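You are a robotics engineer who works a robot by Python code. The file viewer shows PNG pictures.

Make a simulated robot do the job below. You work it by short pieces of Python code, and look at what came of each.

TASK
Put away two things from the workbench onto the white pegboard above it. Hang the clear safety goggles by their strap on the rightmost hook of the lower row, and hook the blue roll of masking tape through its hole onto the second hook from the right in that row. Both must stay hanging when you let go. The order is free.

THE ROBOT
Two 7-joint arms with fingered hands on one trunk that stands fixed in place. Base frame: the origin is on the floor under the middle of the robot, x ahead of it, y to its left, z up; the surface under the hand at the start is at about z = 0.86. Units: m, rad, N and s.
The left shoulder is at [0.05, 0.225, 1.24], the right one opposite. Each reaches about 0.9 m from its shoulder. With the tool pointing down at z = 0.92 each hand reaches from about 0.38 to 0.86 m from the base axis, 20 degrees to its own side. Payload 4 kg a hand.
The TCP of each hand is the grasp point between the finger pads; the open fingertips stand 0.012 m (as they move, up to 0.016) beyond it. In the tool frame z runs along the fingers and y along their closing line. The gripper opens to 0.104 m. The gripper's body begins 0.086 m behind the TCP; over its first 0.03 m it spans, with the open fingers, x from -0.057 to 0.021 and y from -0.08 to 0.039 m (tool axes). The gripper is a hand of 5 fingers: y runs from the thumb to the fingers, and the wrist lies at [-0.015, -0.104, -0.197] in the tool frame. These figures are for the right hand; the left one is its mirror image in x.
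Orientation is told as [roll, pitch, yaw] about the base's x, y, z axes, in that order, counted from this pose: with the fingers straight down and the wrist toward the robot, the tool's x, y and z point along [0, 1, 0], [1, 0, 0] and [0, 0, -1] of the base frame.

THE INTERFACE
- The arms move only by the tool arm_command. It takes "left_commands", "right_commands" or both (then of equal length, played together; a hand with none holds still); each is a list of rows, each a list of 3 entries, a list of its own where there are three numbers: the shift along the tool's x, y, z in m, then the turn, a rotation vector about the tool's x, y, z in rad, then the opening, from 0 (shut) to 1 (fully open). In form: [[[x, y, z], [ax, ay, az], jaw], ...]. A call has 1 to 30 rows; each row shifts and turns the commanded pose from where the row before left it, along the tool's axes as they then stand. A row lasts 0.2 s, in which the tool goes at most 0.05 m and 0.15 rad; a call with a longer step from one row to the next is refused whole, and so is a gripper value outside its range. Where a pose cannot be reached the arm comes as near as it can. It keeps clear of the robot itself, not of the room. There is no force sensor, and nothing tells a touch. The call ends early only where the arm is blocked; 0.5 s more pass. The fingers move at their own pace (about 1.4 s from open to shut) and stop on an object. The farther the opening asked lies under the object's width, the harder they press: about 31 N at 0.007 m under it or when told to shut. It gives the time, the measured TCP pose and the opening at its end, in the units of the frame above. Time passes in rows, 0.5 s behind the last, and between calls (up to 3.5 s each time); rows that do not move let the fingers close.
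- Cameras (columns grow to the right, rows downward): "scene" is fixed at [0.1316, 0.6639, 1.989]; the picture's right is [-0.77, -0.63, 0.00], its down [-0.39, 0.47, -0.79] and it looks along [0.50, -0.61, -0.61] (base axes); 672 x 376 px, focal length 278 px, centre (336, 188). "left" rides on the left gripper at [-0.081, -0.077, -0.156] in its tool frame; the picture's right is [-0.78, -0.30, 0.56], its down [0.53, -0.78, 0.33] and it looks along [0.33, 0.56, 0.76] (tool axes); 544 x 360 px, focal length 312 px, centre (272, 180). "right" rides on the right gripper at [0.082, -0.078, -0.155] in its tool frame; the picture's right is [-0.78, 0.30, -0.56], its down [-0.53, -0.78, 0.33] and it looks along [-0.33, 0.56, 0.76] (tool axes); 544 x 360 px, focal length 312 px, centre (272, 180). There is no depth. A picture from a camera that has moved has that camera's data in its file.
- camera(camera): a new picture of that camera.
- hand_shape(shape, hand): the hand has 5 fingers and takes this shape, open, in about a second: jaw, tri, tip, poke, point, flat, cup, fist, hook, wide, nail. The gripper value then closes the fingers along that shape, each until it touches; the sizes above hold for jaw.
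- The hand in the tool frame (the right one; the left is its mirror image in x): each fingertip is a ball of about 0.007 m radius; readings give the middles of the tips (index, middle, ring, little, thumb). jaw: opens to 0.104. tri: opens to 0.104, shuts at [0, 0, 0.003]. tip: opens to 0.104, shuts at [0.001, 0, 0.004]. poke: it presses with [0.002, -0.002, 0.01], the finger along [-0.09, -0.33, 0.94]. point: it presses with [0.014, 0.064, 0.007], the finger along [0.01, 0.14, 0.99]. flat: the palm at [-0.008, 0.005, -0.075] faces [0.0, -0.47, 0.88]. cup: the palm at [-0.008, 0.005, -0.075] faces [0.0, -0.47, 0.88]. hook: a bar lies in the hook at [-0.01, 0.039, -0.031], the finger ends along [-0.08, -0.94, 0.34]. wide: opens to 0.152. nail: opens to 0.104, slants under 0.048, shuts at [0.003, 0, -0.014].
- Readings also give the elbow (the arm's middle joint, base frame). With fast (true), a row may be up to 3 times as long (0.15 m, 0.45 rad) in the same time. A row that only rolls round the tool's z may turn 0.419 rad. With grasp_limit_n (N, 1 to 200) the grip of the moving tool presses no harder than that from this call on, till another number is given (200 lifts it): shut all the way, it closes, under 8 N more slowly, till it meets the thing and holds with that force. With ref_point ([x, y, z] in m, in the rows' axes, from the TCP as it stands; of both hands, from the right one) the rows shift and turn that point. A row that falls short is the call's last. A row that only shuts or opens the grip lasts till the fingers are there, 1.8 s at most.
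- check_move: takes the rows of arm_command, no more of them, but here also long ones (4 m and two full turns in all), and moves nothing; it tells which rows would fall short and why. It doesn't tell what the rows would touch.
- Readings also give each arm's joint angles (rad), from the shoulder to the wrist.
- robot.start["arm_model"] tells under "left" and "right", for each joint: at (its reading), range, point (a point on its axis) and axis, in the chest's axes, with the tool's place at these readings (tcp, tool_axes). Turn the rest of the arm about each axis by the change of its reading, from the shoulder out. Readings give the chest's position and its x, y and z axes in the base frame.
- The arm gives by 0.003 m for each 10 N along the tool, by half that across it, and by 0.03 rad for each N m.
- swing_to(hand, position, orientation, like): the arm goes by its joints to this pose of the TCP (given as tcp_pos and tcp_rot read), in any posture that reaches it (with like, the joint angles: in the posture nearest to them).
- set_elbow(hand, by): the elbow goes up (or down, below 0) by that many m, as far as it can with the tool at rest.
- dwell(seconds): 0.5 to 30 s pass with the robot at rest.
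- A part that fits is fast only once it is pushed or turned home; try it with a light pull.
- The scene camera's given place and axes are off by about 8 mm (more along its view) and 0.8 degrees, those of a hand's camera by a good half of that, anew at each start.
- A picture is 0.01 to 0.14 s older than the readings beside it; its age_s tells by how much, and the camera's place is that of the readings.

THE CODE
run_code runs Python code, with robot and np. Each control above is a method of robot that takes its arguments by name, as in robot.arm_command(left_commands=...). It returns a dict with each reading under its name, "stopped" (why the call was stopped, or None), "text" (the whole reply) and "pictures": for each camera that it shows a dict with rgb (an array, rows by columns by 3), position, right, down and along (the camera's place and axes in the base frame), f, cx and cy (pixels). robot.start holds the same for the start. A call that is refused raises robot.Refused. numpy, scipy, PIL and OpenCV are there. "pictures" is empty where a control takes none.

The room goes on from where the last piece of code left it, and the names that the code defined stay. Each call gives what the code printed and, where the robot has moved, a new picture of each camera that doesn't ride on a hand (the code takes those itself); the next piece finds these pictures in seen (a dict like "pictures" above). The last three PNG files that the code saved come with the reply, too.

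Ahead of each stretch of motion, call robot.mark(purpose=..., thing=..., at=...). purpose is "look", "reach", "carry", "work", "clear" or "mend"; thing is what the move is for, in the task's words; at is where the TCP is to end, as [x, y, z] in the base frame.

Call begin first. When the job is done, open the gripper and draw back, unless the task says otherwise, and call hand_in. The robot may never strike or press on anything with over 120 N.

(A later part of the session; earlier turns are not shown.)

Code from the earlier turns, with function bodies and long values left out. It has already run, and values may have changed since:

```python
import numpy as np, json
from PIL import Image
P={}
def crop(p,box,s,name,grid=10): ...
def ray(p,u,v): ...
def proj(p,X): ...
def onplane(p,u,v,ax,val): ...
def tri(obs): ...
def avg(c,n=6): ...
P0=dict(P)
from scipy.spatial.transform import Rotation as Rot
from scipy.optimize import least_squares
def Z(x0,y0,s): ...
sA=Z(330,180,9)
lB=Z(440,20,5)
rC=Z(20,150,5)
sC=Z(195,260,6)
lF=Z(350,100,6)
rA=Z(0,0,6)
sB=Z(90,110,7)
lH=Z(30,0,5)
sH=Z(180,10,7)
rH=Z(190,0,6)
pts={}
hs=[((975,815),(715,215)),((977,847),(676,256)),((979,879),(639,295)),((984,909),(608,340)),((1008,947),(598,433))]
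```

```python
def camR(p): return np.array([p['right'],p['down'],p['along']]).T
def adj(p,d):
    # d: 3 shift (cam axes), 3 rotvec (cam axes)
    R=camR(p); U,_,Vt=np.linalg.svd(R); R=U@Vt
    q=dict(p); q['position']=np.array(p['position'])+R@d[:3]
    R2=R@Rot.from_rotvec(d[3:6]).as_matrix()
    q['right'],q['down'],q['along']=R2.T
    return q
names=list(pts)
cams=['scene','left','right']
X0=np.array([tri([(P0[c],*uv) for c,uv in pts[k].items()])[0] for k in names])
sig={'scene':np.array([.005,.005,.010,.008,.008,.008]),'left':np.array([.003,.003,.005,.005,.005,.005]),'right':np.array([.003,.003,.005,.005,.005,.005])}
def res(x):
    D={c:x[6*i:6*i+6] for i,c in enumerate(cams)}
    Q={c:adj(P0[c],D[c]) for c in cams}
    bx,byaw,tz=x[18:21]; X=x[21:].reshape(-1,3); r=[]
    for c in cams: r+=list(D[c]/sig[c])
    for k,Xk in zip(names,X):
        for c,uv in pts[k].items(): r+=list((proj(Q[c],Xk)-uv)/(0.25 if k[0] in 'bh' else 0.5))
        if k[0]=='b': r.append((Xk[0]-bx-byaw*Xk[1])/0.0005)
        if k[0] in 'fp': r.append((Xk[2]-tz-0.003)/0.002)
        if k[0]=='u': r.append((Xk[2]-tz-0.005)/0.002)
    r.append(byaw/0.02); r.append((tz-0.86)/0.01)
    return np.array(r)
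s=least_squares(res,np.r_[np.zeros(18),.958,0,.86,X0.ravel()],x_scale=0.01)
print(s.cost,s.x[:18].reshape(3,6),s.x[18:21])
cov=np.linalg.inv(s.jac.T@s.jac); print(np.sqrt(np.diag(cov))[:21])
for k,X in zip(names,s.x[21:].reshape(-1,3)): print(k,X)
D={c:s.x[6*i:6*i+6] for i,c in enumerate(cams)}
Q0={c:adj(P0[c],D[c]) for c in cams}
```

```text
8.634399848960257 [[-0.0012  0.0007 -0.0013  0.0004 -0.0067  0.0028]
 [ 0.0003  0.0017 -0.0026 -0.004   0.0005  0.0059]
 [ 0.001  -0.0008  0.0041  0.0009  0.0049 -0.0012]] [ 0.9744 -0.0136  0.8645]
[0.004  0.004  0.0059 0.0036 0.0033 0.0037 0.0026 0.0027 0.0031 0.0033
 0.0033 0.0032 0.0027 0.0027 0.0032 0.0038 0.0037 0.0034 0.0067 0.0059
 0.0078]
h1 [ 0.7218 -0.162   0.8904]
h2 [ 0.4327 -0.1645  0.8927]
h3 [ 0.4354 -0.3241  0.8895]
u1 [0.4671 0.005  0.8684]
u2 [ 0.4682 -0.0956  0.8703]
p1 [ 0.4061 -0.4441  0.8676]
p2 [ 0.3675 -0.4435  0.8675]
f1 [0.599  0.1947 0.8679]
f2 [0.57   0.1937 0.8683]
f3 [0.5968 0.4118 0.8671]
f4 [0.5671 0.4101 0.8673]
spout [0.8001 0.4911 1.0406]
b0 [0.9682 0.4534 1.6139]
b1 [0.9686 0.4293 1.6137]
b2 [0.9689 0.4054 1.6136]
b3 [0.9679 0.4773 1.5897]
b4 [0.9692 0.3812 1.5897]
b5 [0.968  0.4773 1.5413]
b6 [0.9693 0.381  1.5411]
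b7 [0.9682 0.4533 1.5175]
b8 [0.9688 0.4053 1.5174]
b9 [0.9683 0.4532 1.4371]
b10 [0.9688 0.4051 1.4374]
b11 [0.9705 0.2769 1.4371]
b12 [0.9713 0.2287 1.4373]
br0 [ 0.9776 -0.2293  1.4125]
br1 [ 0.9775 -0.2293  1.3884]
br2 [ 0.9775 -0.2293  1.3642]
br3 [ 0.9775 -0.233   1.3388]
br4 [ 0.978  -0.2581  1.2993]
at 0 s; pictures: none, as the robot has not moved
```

```python
S=Q0['scene']; bx,byaw=s.x[18:20]
def onboard(p,u,v,off=0):
    X=onplane(p,u,v,0,bx-off)
    for _ in range(3): X=onplane(p,u,v,0,bx+byaw*X[1]-off)
    return X
z14=Z(250,70,14)
for nm,b,e,t in [('h2',(178,552),(352,596),(368,538)),('h1a',(815,308),(1015,341),(1030,282)),('h1b',(850,284),(1070,320),(1080,268))]:
    B=onboard(S,*z14(*b),0.004); E=onplane(S,*z14(*e),1,B[1]); T=onplane(S,*z14(*t),1,B[1]); print(nm,B,E,T)
for c in [(785,228),(865,212),(790,312),(860,295)]: print('plate',onboard(S,*z14(*c),0.002))
for nm,b,e,t in [('u2',(632,245),(733,254),(738,212)),('u1',(883,190),(980,199),(990,163))]:
    B=onboard(S,*sH(*b),0.004); E=onplane(S,*sH(*e),1,B[1]); T=onplane(S,*sH(*t),1,B[1]); print(nm,B,E,T)
# hook with cream tape
print('cream tip',tri([(S,*sB(903,152)),(Q0['left'],*lH(531,77))]))
print('cream bend',tri([(S,*sB(900,184)),(Q0['left'],*lH(570,99))]))
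print('shelf',onboard(S,*sB(633,634)),tri([(S,*sB(633,634)),(Q0['left'],*lH(696,503))]))
print('shelf r',onboard(S,*sH(822,905)))
Bs=onboard(S,*sB(633,634)); print(onplane(S,*sB(728,708),1,Bs[1]),onplane(S,*sB(745,730),1,Bs[1]))
# tape
b9=Z(270,220,9)
print('tape',tri([(S,*b9(667,836)),(Q0['left'],*lF(333,901))]))
L=Q0['left'];Rr=Q0['right']
print('gog corner L',tri([(S,*b9(386,395)),(L,*lF(208,361)),(Rr,*rA(516,709))]))
print('gog corner R',tri([(S,*b9(502,181)),(L,*lF(415,127)),(Rr,*rA(848,817))]))
```

```text
h2 [0.9693 0.0777 1.5947] [0.8989 0.0777 1.6008] [0.8891 0.0777 1.6184]
h1a [ 0.9727 -0.1655  1.5937] [ 0.8916 -0.1655  1.6011] [ 0.885  -0.1655  1.6195]
h1b [ 0.9729 -0.1813  1.5968] [ 0.8841 -0.1813  1.6046] [ 0.8797 -0.1813  1.6205]
plate [ 0.9745 -0.1572  1.6191]
plate [ 0.975  -0.1917  1.6152]
plate [ 0.9745 -0.1568  1.5944]
plate [ 0.9749 -0.1874  1.5914]
u2 [0.9704 0.002  1.7977] [0.8973 0.002  1.8021] [0.8907 0.002  1.8203]
u1 [ 0.9728 -0.1742  1.7985] [ 0.9019 -0.1742  1.8013] [ 0.894  -0.1742  1.8186]
cream tip (array([0.8861, 0.3033, 1.617 ]), [array([0. , 0.1]), array([-0.1, -0.2])])
cream bend (array([0.8959, 0.3038, 1.5994]), [array([0., 0.]), array([-0., -0.])])
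shelf [0.9682 0.4556 1.405 ] (array([0.9668, 0.456 , 1.4063]), [array([-0. , -0.1]), array([0.1, 0.1])])
shelf r [ 0.9755 -0.0815  1.4054]
[0.8787 0.4556 1.41  ] [0.8686 0.4556 1.4027]
tape (array([0.4866, 0.194 , 0.8886]), [array([0., 0.]), array([-0.1, -0.1])])
gog corner L (array([0.7444, 0.1073, 0.9081]), [array([-0.3, -0.4]), array([-0.1,  0.2]), array([-0.3,  0.7])])
gog corner R (array([ 0.7879, -0.0357,  0.9173]), [array([-0.2, -0.2]), array([0.3, 0.2]), array([-0.1,  0.1])])
at 0 s; pictures: none, as the robot has not moved
```

```python
import cv2
def ortho(p,xr,yr,z,res=0.0005):
    xs=np.arange(xr[1],xr[0],-res); ys=np.arange(yr[1],yr[0],-res)
    XX,YY=np.meshgrid(xs,ys,indexing='ij')
    uv=proj(p,np.stack([XX.ravel(),YY.ravel(),np.full(XX.size,z)],1))-0.5
    im=cv2.remap(p['rgb'],uv[:,0].reshape(XX.shape).astype(np.float32),uv[:,1].reshape(XX.shape).astype(np.float32),cv2.INTER_CUBIC)
    im=np.ascontiguousarray(np.clip(im*1.4,0,255).astype(np.uint8))
    for x in np.arange(np.ceil(xr[0]/.02)*.02,xr[1],.02):
        r=int(round((xr[1]-x)/res)); im[r:r+1,::4]=(255,255,0); cv2.putText(im,f"{x:.2f}",(0,r-2),0,.35,(255,0,0))
    for y in np.arange(np.ceil(yr[0]/.02)*.02,yr[1],.02):
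        c=int(round((yr[1]-y)/res)); im[::4,c:c+1]=(255,255,0); cv2.putText(im,f"{y:.2f}",(c-12,10),0,.35,(255,0,0))
    return im
rows=[np.hstack([ortho(Q0[c],(.68,.90),(-.08,.14),z) for c in cams]) for z in (0.90,0.93)]
Image.fromarray(np.vstack(rows)).save('a.png')
Image.fromarray(np.hstack([ortho(Q0[c],(.40,.58),(.10,.28),0.8886,0.0003) for c in cams[:2]])).save('b.png')
```

```text
at 0 s; pictures: a.png, b.png
```

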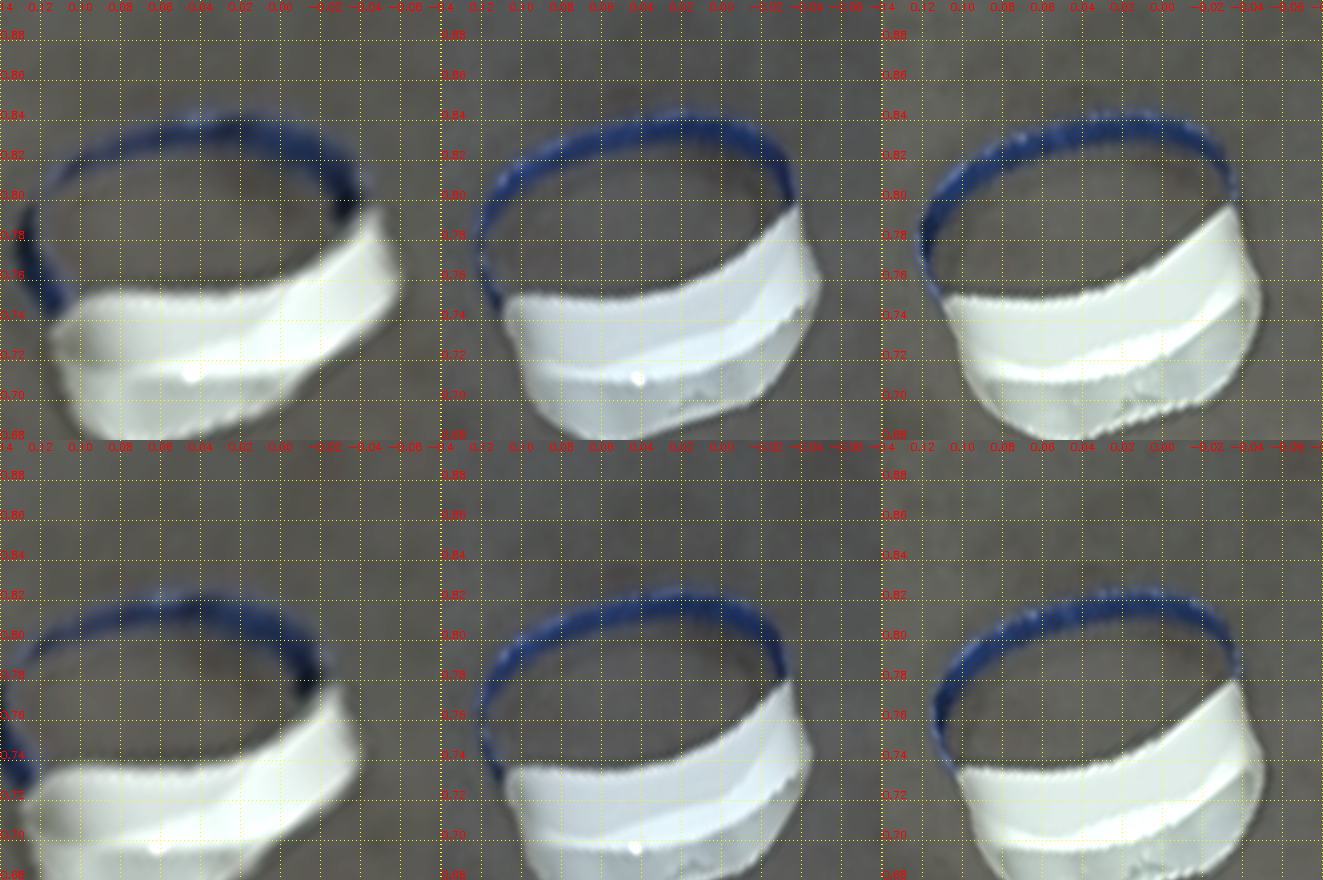

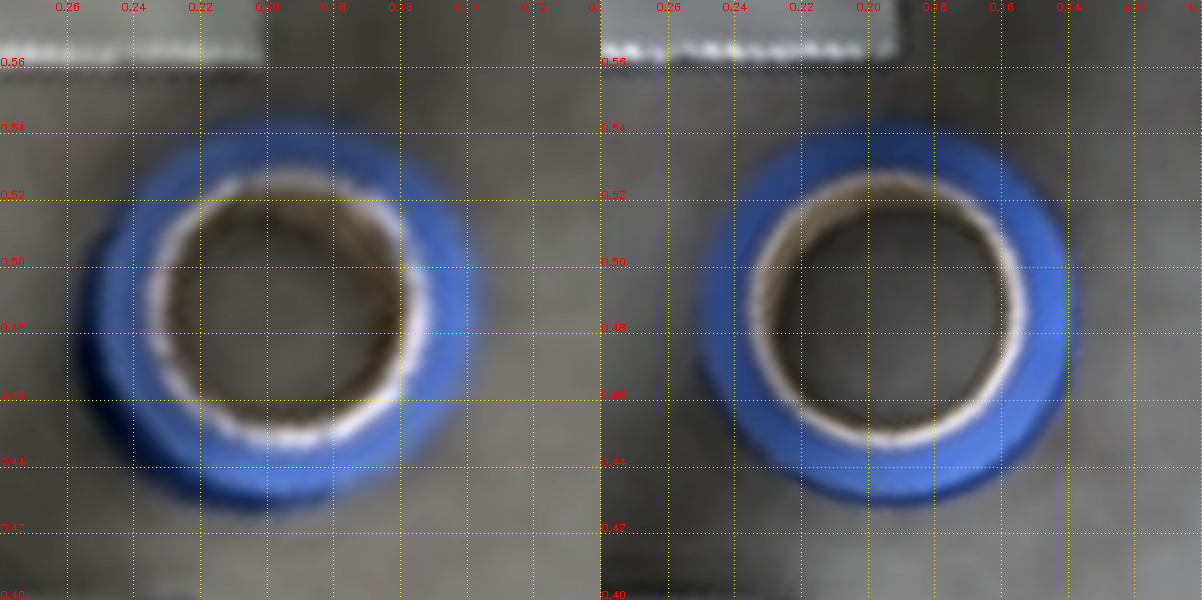

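```python
print('press top far', tri([(S,*sA(325,104)),(L,*lB(408,65)),(Rr,*rC(1018,107))]))
print('press top far2', tri([(S,*sA(288,137)),(L,*lB(316,123)),(Rr,*rC(962,68))]))
print('press top near', tri([(S,*sA(745,308)),(Rr,*rC(795,570))]))
print('press top near2', tri([(S,*sA(708,342)),(Rr,*rC(722,537))]))
# lever: intersect planes
def plane(p,a,b):
    o,d1=ray(p,*a);_,d2=ray(p,*b);n=np.cross(d1,d2);return o,n/np.linalg.norm(n)
o,n=plane(S,sA(670,258),sA(1000,35))
for q in [(885,465),(958,805),(985,900)]:
    o2,d=ray(Rr,*rC(*q)); t=((o-o2)@n)/(d@n); print('lever',o2+t*d, proj(S,o2+t*d))
AM=robot.start['arm_model']; CH=np.array([0,0,1.24])
def fk(h,q,full=False):
    m=AM[h]; R=np.eye(3); t=np.zeros(3); Ps=[];As=[]
    for i in range(7):
        a=np.array(m['axis'][i]);a=a/np.linalg.norm(a);p=np.array(m['point'][i])
        Ps.append(R@p+t+CH);As.append(R@a)
        Ri=Rot.from_rotvec(a*(q[i]-m['at'][i])).as_matrix()
        t=t+R@(p-Ri@p); R=R@Ri
    T=R@np.array(m['tcp'])+t+CH; Rt=R@np.array(m['tool_axes']).T
    return (T,Rt,np.array(Ps),np.array(As)) if full else (T,Rt)
R0=np.array([[0,1,0],[1,0,0],[0,0,-1.]]).T
def rpy2R(r): return Rot.from_euler('xyz',r).as_matrix()@R0
def R2rpy(R): return Rot.from_matrix(R@R0.T).as_euler('xyz')
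for h in ['left','right']:
    T,Rt,Ps,As=fk(h,AM[h]['at'],True); print(T,R2rpy(Rt)); print(np.linalg.norm(Ps[3]-Ps[1]),np.linalg.norm(Ps[5]-Ps[3]))
    q=np.array(AM[h]['at']);
    for e in [0.035,0.1,0.2,0.3,0.5]:
        q[3]=e; Ps=fk(h,q,True)[2]; print(e,np.linalg.norm(Ps[5]-Ps[1]))
Image.fromarray(S['rgb']).crop((340,0,672,376)).resize((996,1128),Image.BICUBIC).save('a.png')
```

```text
press top far (array([ 0.7076, -0.2587,  1.133 ]), [array([0.1, 0.1]), array([-0.2,  0.2]), array([ 0.2, -0.2])])
press top far2 (array([ 0.7086, -0.2233,  1.1325]), [array([-0.1, -0.1]), array([0.4, 0.3]), array([ 0. , -0.1])])
press top near (array([ 0.4535, -0.2633,  1.1255]), [array([0.5, 0.3]), array([ 0.4, -1.1])])
press top near2 (array([ 0.4538, -0.2284,  1.1265]), [array([0.9, 0.5]), array([ 0.8, -2. ])])
lever [ 0.5225 -0.2886  1.0906] [401.34   210.7645]
lever [ 0.3521 -0.2772  1.3637] [449.1927 178.4277]
lever [ 0.3278 -0.2782  1.4019] [458.1997 172.3411]
[0.3532 0.1668 1.6546] [-0.0004 -0.0015  0.0001]
0.3505736584514017 0.3306504801145766
0.035 0.6806412820708544
0.1 0.6811972583722629
0.2 0.6806489926274422
0.3 0.6784009198788039
0.5 0.66883213382762
[ 0.3483 -0.1766  1.6546] [ 0.0005 -0.003  -0.0001]
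0.3505824582034874 0.3305211642240177
0.035 0.6805194261936772
0.1 0.681076432017273
0.2 0.6805300158519166
0.3 0.6782841106423587
0.5 0.6687205920319743
at 0 s; pictures: a.png
```

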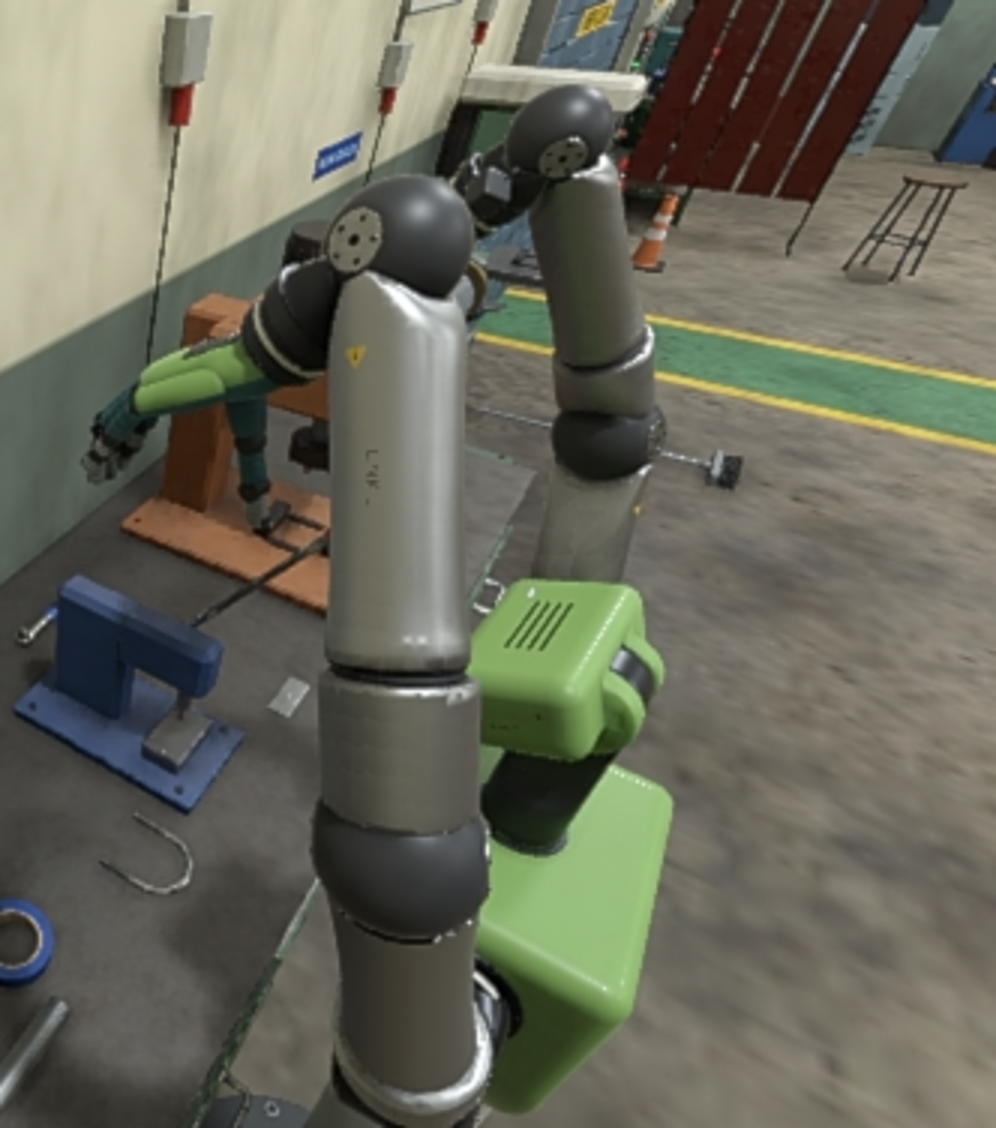

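```python
def ik(h,T,R,q0,elbow=None,we=0.02,wq=1e-3):
    rg=np.array(AM[h]['range']); q0=np.clip(q0,rg[:,0]+1e-4,rg[:,1]-1e-4)
    def f(q):
        t,r,Ps,_=fk(h,q,True)
        e=[(t-T),0.2*Rot.from_matrix(r@R.T).as_rotvec(),wq*(q-q0)]
        if elbow is not None: e.append(we*(Ps[3]-elbow))
        return np.concatenate(e)
    s_=least_squares(f,q0,bounds=(rg[:,0],rg[:,1]))
    t,r,Ps,_=fk(h,s_.x,True)
    return s_.x,np.linalg.norm(t-T),np.linalg.norm(Rot.from_matrix(r@R.T).as_rotvec()),Ps[3]
def family(h,T,R,n=60,seed=0):
    rng=np.random.default_rng(seed); rg=np.array(AM[h]['range']); out=[]
    for i in range(n):
        q,e1,e2,E=ik(h,T,R,rng.uniform(rg[:,0],rg[:,1]),wq=1e-4)
        if e1<1e-3 and e2<5e-3: out.append((q,E))
    out.sort(key=lambda a:(np.sign(a[0][5]),a[0][2])); return out
print('bench edge',onplane(S,445,296,2,.862),onplane(S,410,360,2,.862),onplane(S,200.5,307.5,2,.862))
print('pick')
for q,E in family('left',np.array([.44,.194,.88]),rpy2R([0,0,0]),30): print(np.round(q,2),E)
print('hang')
for q,E in family('left',np.array([.883,.088,1.528]),rpy2R([0,-np.radians(72),-np.radians(10)]),30): print(np.round(q,2),E)
```

```text
bench edge [ 0.1998 -0.1592  0.862 ] [0.1973 0.17   0.862 ] [0.9848 0.5528 0.862 ]
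pick
[ 1.88  0.71 -2.57  2.25  0.41 -0.99  2.07] [0.314  0.4457 1.3071]
[ 1.68  0.88 -2.3   2.25  0.44 -1.08  1.83] [0.285  0.4848 1.2524]
[ 0.69  0.98 -1.15  2.25  0.4  -1.34  1.23] [0.1897 0.5056 1.0831]
[ 0.27  0.76 -0.64  2.25  0.3  -1.47  0.88] [0.1348 0.4573 0.9915]
[ 0.02  0.28 -0.21  2.25  0.09 -1.58  0.34] [0.0763 0.3168 0.9027]
[ 0.    0.18 -0.16  2.25  0.05 -1.59  0.23] [0.0701 0.2841 0.895 ]
[-0.01 -0.28  0.1   2.25 -0.16 -1.56 -0.25] [0.0658 0.1317 0.9025]
[ 0.01 -0.4   0.17  2.25 -0.21 -1.54 -0.38] [0.0716 0.0914 0.9166]
[ 1.42  0.98 -1.99  2.25 -2.7   1.17 -1.51] [0.2562 0.5057 1.2   ]
[ 0.98  1.02 -1.49  2.25 -2.72  1.27 -1.75] [0.2166 0.5131 1.1299]
[ 0.62  0.96 -1.07  2.25 -2.76  1.36 -1.95] [0.1824 0.5021 1.071 ]
[ 0.22  0.71 -0.57  2.25 -2.86  1.49 -2.32] [0.1259 0.4445 0.9774]
[ 0.22  0.71 -0.57  2.25 -2.86  1.49 -2.32] [0.1255 0.4439 0.9768]
hang
[ 2.03  0.07 -1.94  0.43  0.17 -0.17  1.85] [0.3673 0.2311 1.3889]
[ 2.01  0.08 -1.83  0.43  0.2  -0.18  1.7 ] [0.3698 0.233  1.3835]
[ 1.93  0.08 -1.48  0.43  0.26 -0.19  1.29] [0.3769 0.2345 1.3663]
[ 1.89  0.08 -1.27  0.43  0.28 -0.21  1.07] [0.3806 0.2323 1.3563]
[ 1.8   0.02 -0.75  0.43  0.26 -0.24  0.55] [0.3878 0.2174 1.3336]
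[ 1.75 -0.06 -0.31  0.43  0.2  -0.26  0.16] [0.3897 0.1969 1.3218]
[ 1.74 -0.15  0.08  0.43  0.13 -0.28 -0.17] [0.388  0.1759 1.3191]
[ 1.75 -0.19  0.27  0.43  0.09 -0.28 -0.32] [0.386  0.1659 1.3206]
[ 1.88 -0.32  1.19  0.43 -0.11 -0.28 -1.04] [0.3701 0.1322 1.3487]
[ 2.13 -0.25  2.54  0.43 -0.28 -0.22 -2.17] [0.3491 0.1506 1.4071]
[ 1.88  0.07 -1.24  0.43 -2.86  0.21 -2.12] [0.3813 0.2318 1.3545]
[ 1.85  0.05 -1.03  0.43 -2.86  0.22 -2.33] [0.3845 0.227  1.3449]
[ 1.84  0.05 -1.    0.43 -2.86  0.22 -2.35] [0.3848 0.2263 1.3439]
[ 1.84  0.05 -1.    0.43 -2.86  0.22 -2.35] [0.3849 0.2262 1.3437]
[ 2.12 -0.26  2.48  0.43  2.86  0.22  1.03] [0.3495 0.1479 1.405 ]
[ 2.12 -0.26  2.48  0.43  2.86  0.22  1.03] [0.3495 0.1479 1.4051]
[ 2.13 -0.24  2.57  0.43  2.86  0.22  0.95] [0.3489 0.1514 1.4078]
at 0 s; pictures: none, as the robot has not moved
```

```python
q0=np.array(robot.start['left_joint angles'])
Tpre=np.array([.44,.194,1.0])
qpre,e1,e2,E=ik('left',Tpre,R0,np.array([1.2,1.0,-1.6,2.3,.5,-1.4,1.3]),elbow=np.array([.2,.52,1.17]),we=0.003); print(qpre,e1,e2,E)
for a in np.linspace(0,1,11):
    T,Rt,Ps,_=fk('left',q0+(qpre-q0)*a,True); print(round(a,1),T,R2rpy(Rt),Ps[3],Ps[5])
def rows_between(T0,Ra,wps,jaw0,vmax=0.045,wmax=0.13):
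    """wps: list of (T,R,jaw[,n]); returns rows"""
    rows=[];Tc=np.array(T0,float);Rc=Ra.copy();jc=jaw0
    for w in wps:
        T1,R1,j1=w[:3]; T1=np.array(T1,float)
        rv=Rot.from_matrix(Rc.T@R1).as_rotvec()
        n=w[3] if len(w)>3 else max(1,int(np.ceil(max(np.linalg.norm(T1-Tc)/vmax,np.linalg.norm(rv)/wmax))))
        d=(T1-Tc)/n; j0=jc
        for i in range(n):
            rows.append([list(map(float,Rc.T@d)),list(map(float,rv/n)),float(j0+(j1-j0)*(i+1)/n)])
            Rc=Rc@Rot.from_rotvec(rv/n).as_matrix()
        Tc=T1;jc=j1
    return rows
rows=rows_between(robot.start['left_tcp_pos'],rpy2R(robot.start['left_tcp_rot']),[([.46,.19,1.45],R0,.8),([.46,.194,1.1],R0,.6),(Tpre,R0,.5)],1)
r=robot.check_move(left_commands=rows); print(r['text']); print(r.keys())
```

```text
[ 1.2998  1.0686 -1.4358  2.3844  0.78   -1.4309  1.3432] 1.5142339333362638e-06 1.0366189581895342e-05 [0.2298 0.5222 1.1928]
0.0 [0.3532 0.1667 1.6545] [ 0.0006 -0.0009  0.0006] [0.1264 0.3084 1.5718] [0.2486 0.1816 1.8517]
0.1 [0.428  0.1834 1.5885] [0.0495 0.0695 0.0807] [0.1758 0.3342 1.5484] [0.3375 0.1814 1.7931]
0.2 [0.4873 0.1982 1.5133] [0.1048 0.1114 0.1393] [0.2188 0.3595 1.5163] [0.4071 0.1813 1.7215]
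0.3 [0.5305 0.2105 1.4331] [0.1546 0.1297 0.1748] [0.2535 0.384  1.4771] [0.4564 0.1817 1.6421]
0.4 [0.5578 0.2196 1.3515] [0.1905 0.1304 0.1878] [0.2788 0.4075 1.4329] [0.4855 0.1828 1.56  ]
0.5 [0.5698 0.225  1.2721] [0.2078 0.1193 0.1809] [0.2939 0.4301 1.3861] [0.4954 0.185  1.4792]
0.6 [0.5672 0.2265 1.1977] [0.2046 0.1007 0.1584] [0.2986 0.4514 1.3391] [0.4881 0.1881 1.4034]
0.7 [0.5514 0.2239 1.1312] [0.1808 0.0776 0.1251] [0.2934 0.4714 1.2943] [0.4658 0.1923 1.3355]
0.8 [0.5238 0.2174 1.0749] [0.1376 0.0521 0.0854] [0.2792 0.4899 1.2537] [0.4312 0.1973 1.2775]
0.9 [0.486  0.2073 1.0306] [0.0767 0.0258 0.0428] [0.2574 0.5069 1.2194] [0.3868 0.2029 1.2311]
1.0 [0.44  0.194 1.   ] [ 0. -0. -0.] [0.2298 0.5222 1.1928] [0.3356 0.209  1.1972]
every row is in reach
left fingertips at the last pose, as now bent (base frame): [[0.496, 0.187, 0.998], [0.497, 0.204, 0.997], [0.498, 0.221, 1.001], [0.495, 0.236, 1.02], [0.379, 0.193, 0.999]]
dict_keys(['stopped', 'text', 'every row is in reach', 'left fingertips at the last pose, as now bent (base frame)', 'pictures'])
at 0 s; pictures: scene
```

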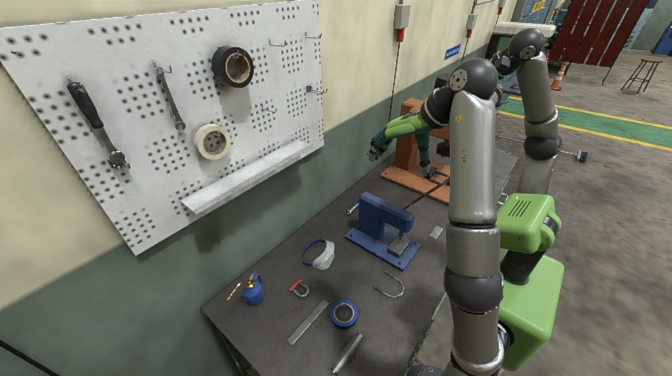

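```python
def show(r,h):
    print(r['stopped'],r['time_s'],'pos',r[h+'_tcp_pos'],'rot',r[h+'_tcp_rot'],'w',r[h+'_grip_width']); print(' q',r[h+'_joint angles'],'elbow',r[h+'_elbow']); print(' tips',r[h+'_fingertips'])
robot.mark(purpose="reach",thing="blue roll of masking tape",at=[.44,.194,1.0])
r=robot.hand_shape(shape='tri',hand='left'); show(r,'left')
rows=rows_between(r['left_tcp_pos'],rpy2R(r['left_tcp_rot']),[([.42,.182,1.53],R0,.9),([.46,.19,1.36],R0,.8),([.46,.194,1.13],R0,.6),(Tpre,R0,.45)],1)
print(len(rows))
r=robot.arm_command(left_commands=rows); show(r,'left'); print(list(r['pictures']))
cmdL=(Tpre.copy(),R0.copy())
P1={c:avg(c,4) for c in cams}; r1=r
Image.fromarray(P1['left']['rgb']).resize((1088,720),Image.BICUBIC).save('a.png')
crop(P1['scene'],(380,60,600,280),5,'b.png')
```

```text
None 0.9 pos [0.3537, 0.1673, 1.654] rot [0.0, -0.003, -0.001] w 0.1023
 q [2.932, 0.295, -1.857, 0.777, 2.105, -2.011, 0.503] elbow [0.1243, 0.3087, 1.5712]
 tips [[-0.0078, 0.0581, 0.0024], [0.0093, 0.0582, 0.0034], [0.0247, -0.0079, -0.0503], [0.0362, -0.0096, -0.0547], [-0.0002, -0.0595, 0.0018]]
17
None 4.8 pos [0.4382, 0.195, 1.0021] rot [0.0, -0.003, -0.001] w 0.0392
 q [1.969, 0.99, -2.176, 2.393, 0.833, -1.168, 1.606] elbow [0.2437, 0.5107, 1.3107]
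 tips [[-0.0077, 0.0269, 0.0044], [0.0086, 0.0249, 0.0028], [0.0252, -0.0067, -0.057], [0.0364, -0.0085, -0.0627], [-0.0009, -0.0207, 0.0024]]
[]
scene noise 0.6250221970567236
left noise 2.889950317091688
right noise 6.061048591917619
at 5 s; pictures: scene, a.png, b.png
```

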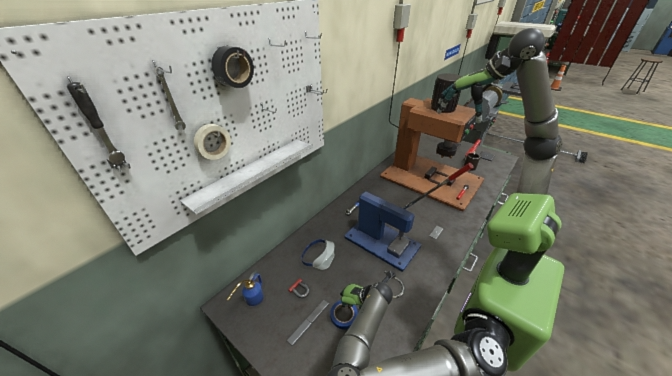

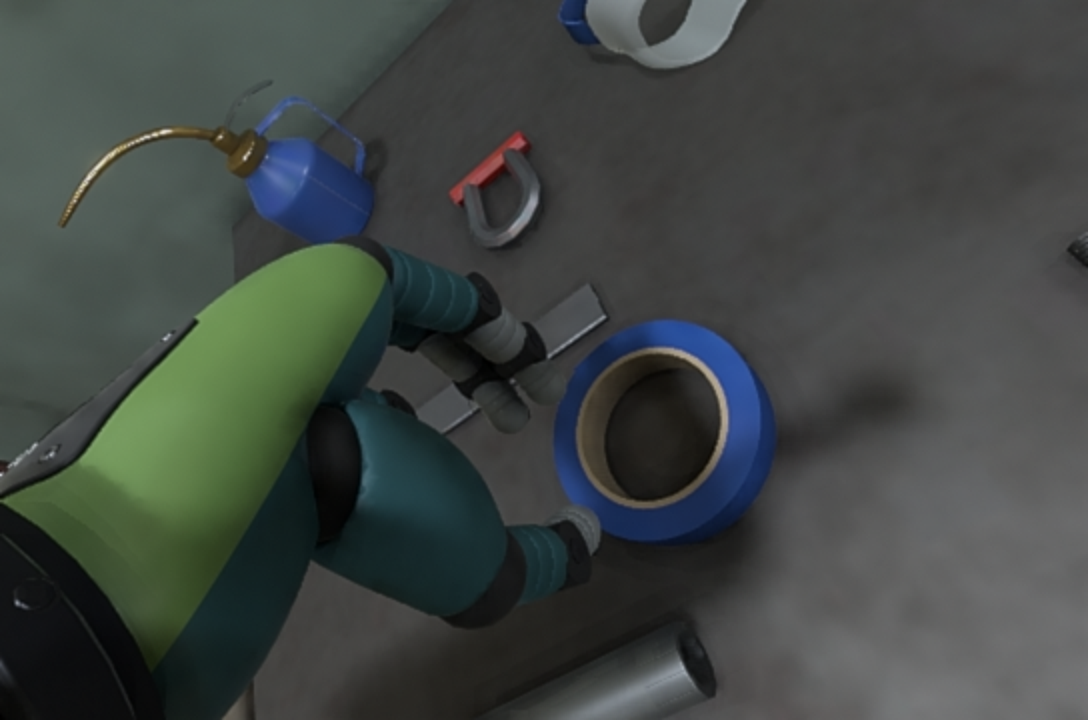

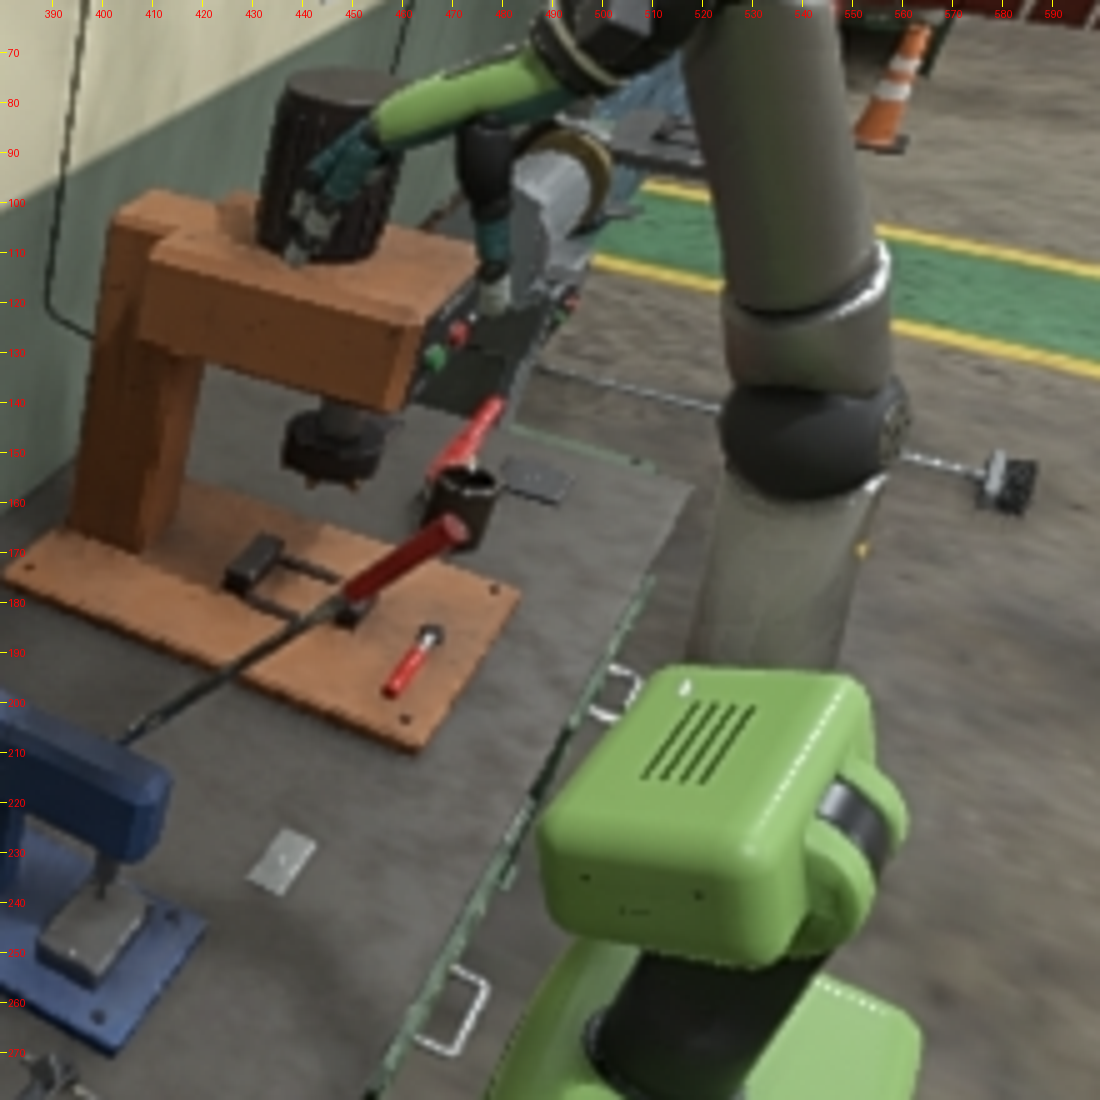

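```python
print('lever tip',onplane(S,380+455/5,60+525/5,1,-0.278), 'handle start',tri([(S,380+345/5,60+593/5),(Rr,*rC(965,815))]))
crop(P1['left'],(200,130,400,290),6,'a.png')
crop(P1['left'],(10,0,400,130),3,'b.png',20)
print({k:v for k,v in P1['left'].items() if k!='rgb'})
L1=adj(P1['left'],D['left'])
Image.fromarray(ortho(L1,(.40,.62),(.10,.28),0.8886,0.0003)).save('c.png')
```

```text
lever tip [ 0.2942 -0.278   1.448 ] handle start (array([ 0.3525, -0.2818,  1.3596]), [array([0.3, 0.1]), array([ 0.3, -0.9])])
{'position': array([0.3601, 0.1145, 1.1565]), 'right': array([-0.2961, -0.7765, -0.5562]), 'down': array([-0.7761,  0.5351, -0.3338]), 'along': array([ 0.5567,  0.3329, -0.7611]), 'f': 311.8, 'cx': 272.0, 'cy': 180.0, 'age_s': 0.132}
at 5 s; pictures: a.png, b.png, c.png
```

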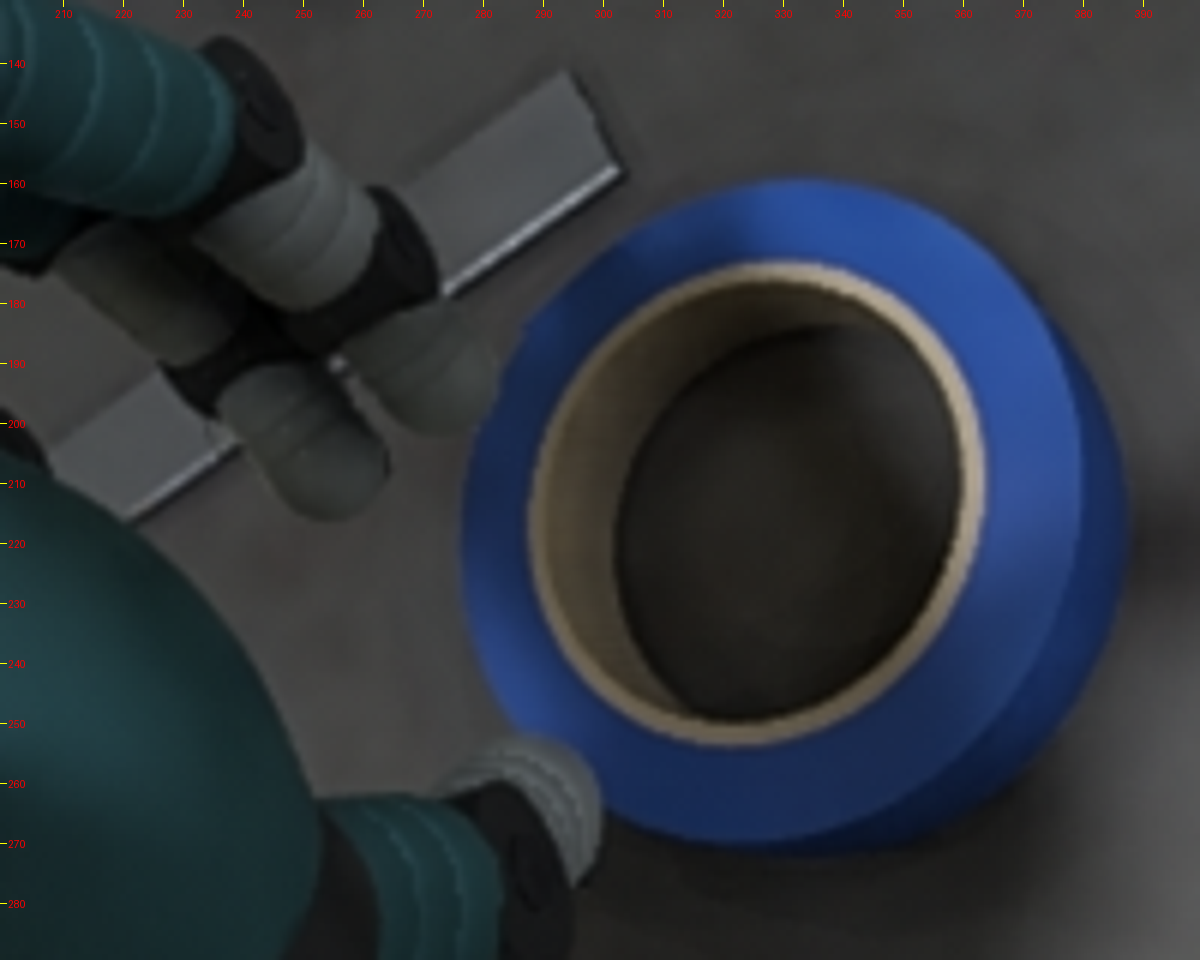

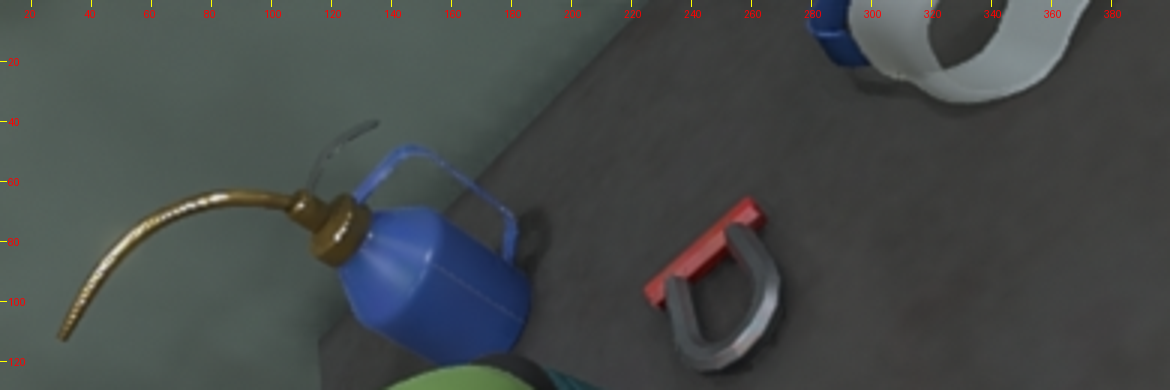

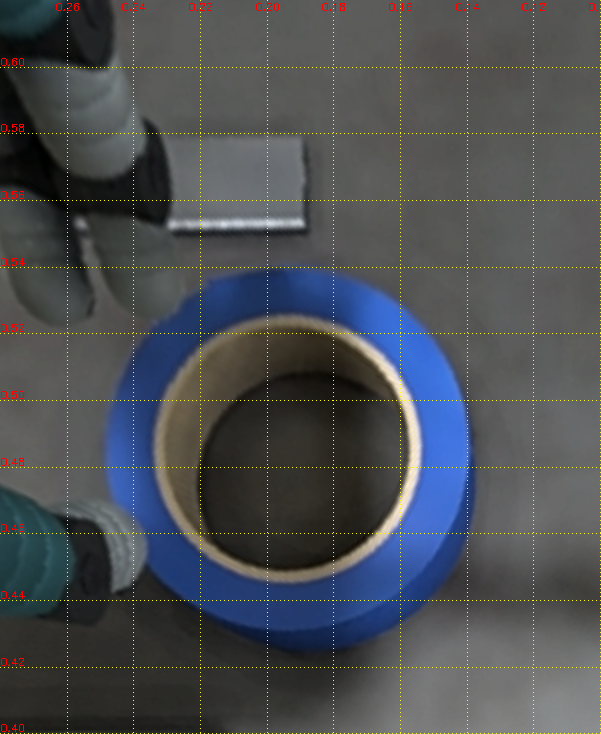

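```python
from scipy.ndimage import map_coordinates
def ringpts(p,C,z,rs=(0.032,0.046),n=48):
    # pixel positions of the brightest (core) line
    img=p['rgb'].astype(float); g=img[...,0]+0.3*img[...,1]; out=[]
    for a in np.linspace(0,2*np.pi,n,endpoint=False):
        rr=np.linspace(*rs,57); X=np.stack([C[0]+rr*np.cos(a),C[1]+rr*np.sin(a),np.full_like(rr,z)],1)
        uv=proj(p,X); v=map_coordinates(g,[uv[:,1]-.5,uv[:,0]-.5],order=3)
        w=np.clip(v-(v.max()-0.25*(v.max()-v.min())),0,None); out.append((uv*w[:,None]).sum(0)/w.sum())
    return np.array(out)
views={'scene':(P0['scene'],'scene'),'left':(P0['left'],'left'),'right':(P0['right'],'right'),'L1':(P1['left'],'left')}
RP={'scene':ringpts(S,(.487,.194),.8886),'left':ringpts(L,(.487,.194),.8886),'L1':ringpts(L1,(.4855,.194),.8886)}
for k,p in [('scene',S),('left',L),('L1',L1)]:
    X=np.array([onplane(p,*uv,2,.8886) for uv in RP[k]])
    f=least_squares(lambda c:np.hypot(X[:,0]-c[0],X[:,1]-c[1])-c[2],[.48,.19,.04],loss='soft_l1',f_scale=.0005); print(k,f.x,np.std(f.fun))
a6=Z(200,130,6); b3=Z(10,0,3)
pts['f1']['L1']=a6(568,69); pts['f2']['L1']=a6(623,174); pts['spout']['L1']=b3(62,338)
pts['corner']={'scene':sC(32,287),'left':(261.5,182),'L1':b3(318,343)}
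def BA(extra=None,yaw_sig=0.01,verbose=True):
    global s,D,bx,byaw,tz
    names=list(pts)
    X0=np.array([tri([(adj(views[c][0],D[views[c][1]]),*uv) for c,uv in pts[k].items()])[0] for k in names])
    vn=list(views)
    def res(x):
        Dd={c:x[6*i:6*i+6] for i,c in enumerate(cams)}
        bx,byaw,tz=x[18:21]; tc=x[21:25]; V=x[25:25+6*len(vn)].reshape(-1,6); X=x[25+6*len(vn):].reshape(-1,3); r=[]
        Q={k:adj(v[0],Dd[v[1]]+V[i]) for i,(k,v) in enumerate(views.items())}
        for c in cams: r+=list(Dd[c]/sig[c])
        r+=list((V/np.array([.0007]*3+[.0015]*3)).ravel())
        for k,Xk in zip(names,X):
            for c,uv in pts[k].items(): r+=list((proj(Q[c],Xk)-uv)/(0.3 if k[0] in 'bh' else 0.6))
            if k[0]=='b': r.append((Xk[0]-bx-byaw*Xk[1])/0.0005)
            if k[0] in 'fp': r.append((Xk[2]-tz-0.003)/0.002)
            if k[0]=='u': r.append((Xk[2]-tz-0.005)/0.002)
            if k=='corner': r.append((Xk[2]-tz)/0.001)
        for k,uvs in RP.items():
            Y=np.array([onplane(Q[k],*uv,2,tc[2]) for uv in uvs[::3]]); r+=list((np.hypot(Y[:,0]-tc[0],Y[:,1]-tc[1])-tc[3])/(0.0005 if k=='L1' else 0.001))
        r.append(byaw/yaw_sig); r.append((tz-0.86)/0.01)
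        return np.array(r)
    s=least_squares(res,np.r_[np.concatenate([D[c] for c in cams]),.97,0,.86,.486,.194,.888,.039,np.zeros(6*len(vn)),X0.ravel()],x_scale=0.01,loss='soft_l1',f_scale=2,max_nfev=25)
    D={c:s.x[6*i:6*i+6] for i,c in enumerate(cams)}; bx,byaw,tz=s.x[18:21]
    V=s.x[25:25+6*len(vn)].reshape(-1,6)
    Q={k:adj(v[0],D[v[1]]+V[i]) for i,(k,v) in enumerate(views.items())}
    cov=np.linalg.inv(s.jac.T@s.jac)
    print('cost',s.cost,D,'\nboard,yaw,table,tape',s.x[18:25],'\nsd',np.sqrt(np.diag(cov))[18:25])
    return Q,dict(zip(names,s.x[25+6*len(vn):].reshape(-1,3)))
Q,XP=BA()
for k in ['f1','f2','corner','spout']: print(k,XP[k])
Rt=rpy2R(r1['left_tcp_rot'])
for t in r1['left_fingertips']: print((proj(Q['L1'],r1['left_tcp_pos']+Rt@np.array(t))-[200,130])*6)
```

```text
scene [0.4875 0.1939 0.0393] 0.00045641593472923585
left [0.4871 0.1943 0.0391] 0.0002281540812339072
L1 [0.4854 0.1938 0.0383] 0.00011366016830080773
cost 11.788898741820308 {'scene': array([-0.0019,  0.0017, -0.0068,  0.0004, -0.007 ,  0.0056]), 'left': array([ 0.0003,  0.0008, -0.0036, -0.0038, -0.0008,  0.0068]), 'right': array([ 0.001 , -0.0006,  0.0034,  0.0005,  0.0053, -0.    ])} 
board,yaw,table,tape [ 0.9783 -0.0098  0.8575  0.4895  0.1958  0.8817  0.0396] 
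sd [0.0043 0.0059 0.0037 0.0031 0.0028 0.0035 0.0002]
f1 [0.6023 0.1965 0.8612]
f2 [0.5727 0.1958 0.8608]
corner [0.9901 0.5569 0.8574]
spout [0.8034 0.4949 1.038 ]
[437.6224 379.509 ]
[322.9223 465.6127]
[-166.9677  700.5965]
[-312.9441  773.8317]
[520.9108 802.8555]
at 5 s; pictures: none, as the robot has not moved
```

```python
def pose(r,h): return np.array(r[h+'_tcp_pos']),rpy2R(r[h+'_tcp_rot'])
robot.mark(purpose="reach",thing="blue roll of masking tape",at=[.441,.1952,.876])
T,Rm=pose(r,'left')
rows=rows_between(T,Rm,[([.4405,.1952,.92],Rm,.45,2),([.441,.1952,.89],Rm,.45,1),([.441,.1952,.876],Rm,.45,1)],.45)
r=robot.arm_command(left_commands=rows); show(r,'left')
P2=avg('left',4)
Image.fromarray(P2['rgb']).resize((1088,720),Image.BICUBIC).save('a.png')
L2=adj(P2,D['left'])
Image.fromarray(ortho(L2,(.40,.58),(.10,.28),0.882,0.0003)).save('c.png')
```

```text
None 6.2 pos [0.4424, 0.1933, 0.8749] rot [0.0, -0.001, -0.001] w 0.0448
 q [1.569, 0.922, -2.182, 2.239, 0.435, -1.112, 1.752] elbow [0.274, 0.4939, 1.2272]
 tips [[-0.0085, 0.0301, 0.0041], [0.0081, 0.0303, 0.004], [0.0252, -0.0065, -0.0545], [0.0371, -0.0082, -0.0619], [0.0, -0.0311, 0.003]]
left noise 5.896901790053629
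at 6 s; pictures: scene, a.png, c.png
```

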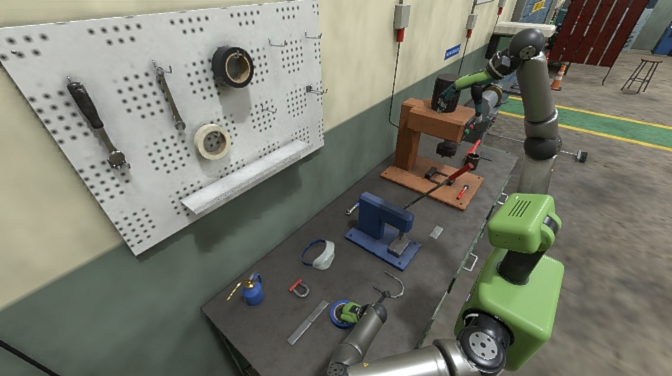

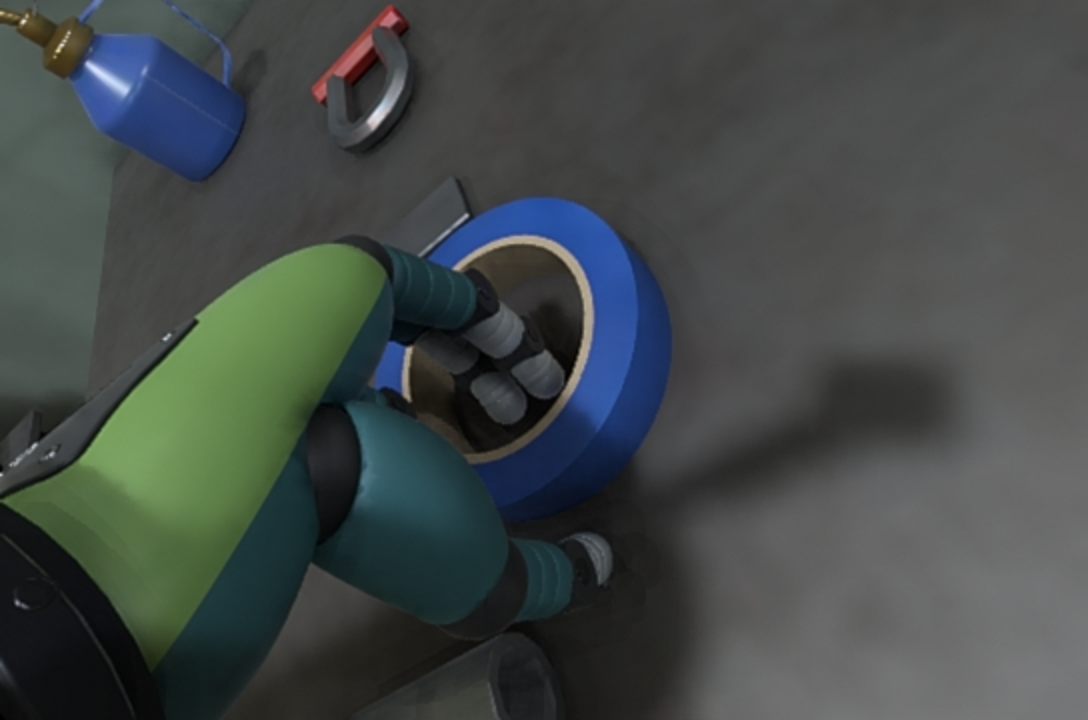

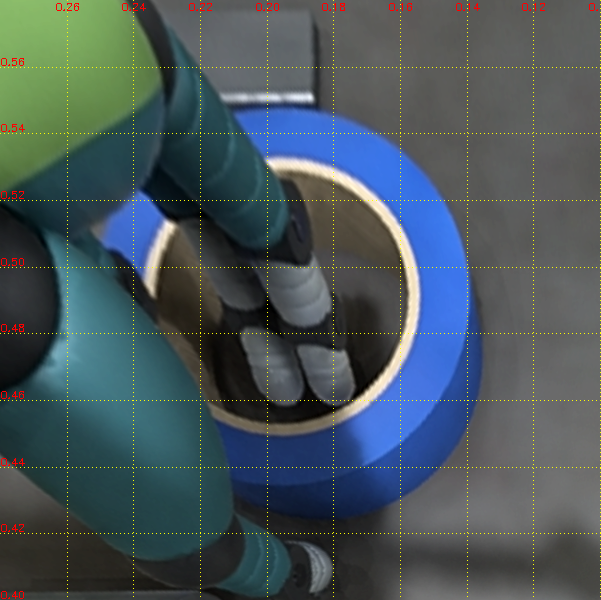

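```python
robot.mark(purpose="reach",thing="blue roll of masking tape",at=[.4424,.1945,.875])
r=robot.arm_command(left_commands=[[[0.001,0,0],[0,0,0],0.0]],grasp_limit_n=25); show(r,'left')
rg=r
Pg=avg('left',3)
if r['left_grip_width']>0.012:
    robot.mark(purpose="carry",thing="blue roll of masking tape",at=[.46,.19,.97])
    T,Rm=pose(r,'left')
    rows=rows_between(T,Rm,[(T+[0,0,.02],Rm,0,1),(T+[.015,0,.095],Rm,0,2)],0)
    r=robot.arm_command(left_commands=rows); show(r,'left')
P3=avg('left',3)
Image.fromarray(np.hstack([Pg['rgb'][60:330,130:400],P3['rgb'][60:330,130:400]])).resize((1350,675),Image.BICUBIC).save('a.png')
```

```text
None 8.3 pos [0.4427, 0.1932, 0.8746] rot [0.0, -0.003, -0.001] w 0.0118
 q [1.567, 0.922, -2.182, 2.239, 0.431, -1.114, 1.754] elbow [0.2768, 0.4933, 1.2297]
 tips [[-0.0086, 0.0145, 0.0046], [0.0075, 0.0133, 0.0032], [0.0254, -0.0068, -0.0612], [0.0359, -0.0078, -0.067], [0.0003, -0.013, 0.0027]]
left noise 2.477600268928978
left noise 2.2067325076491784
at 8 s; pictures: scene, a.png
```

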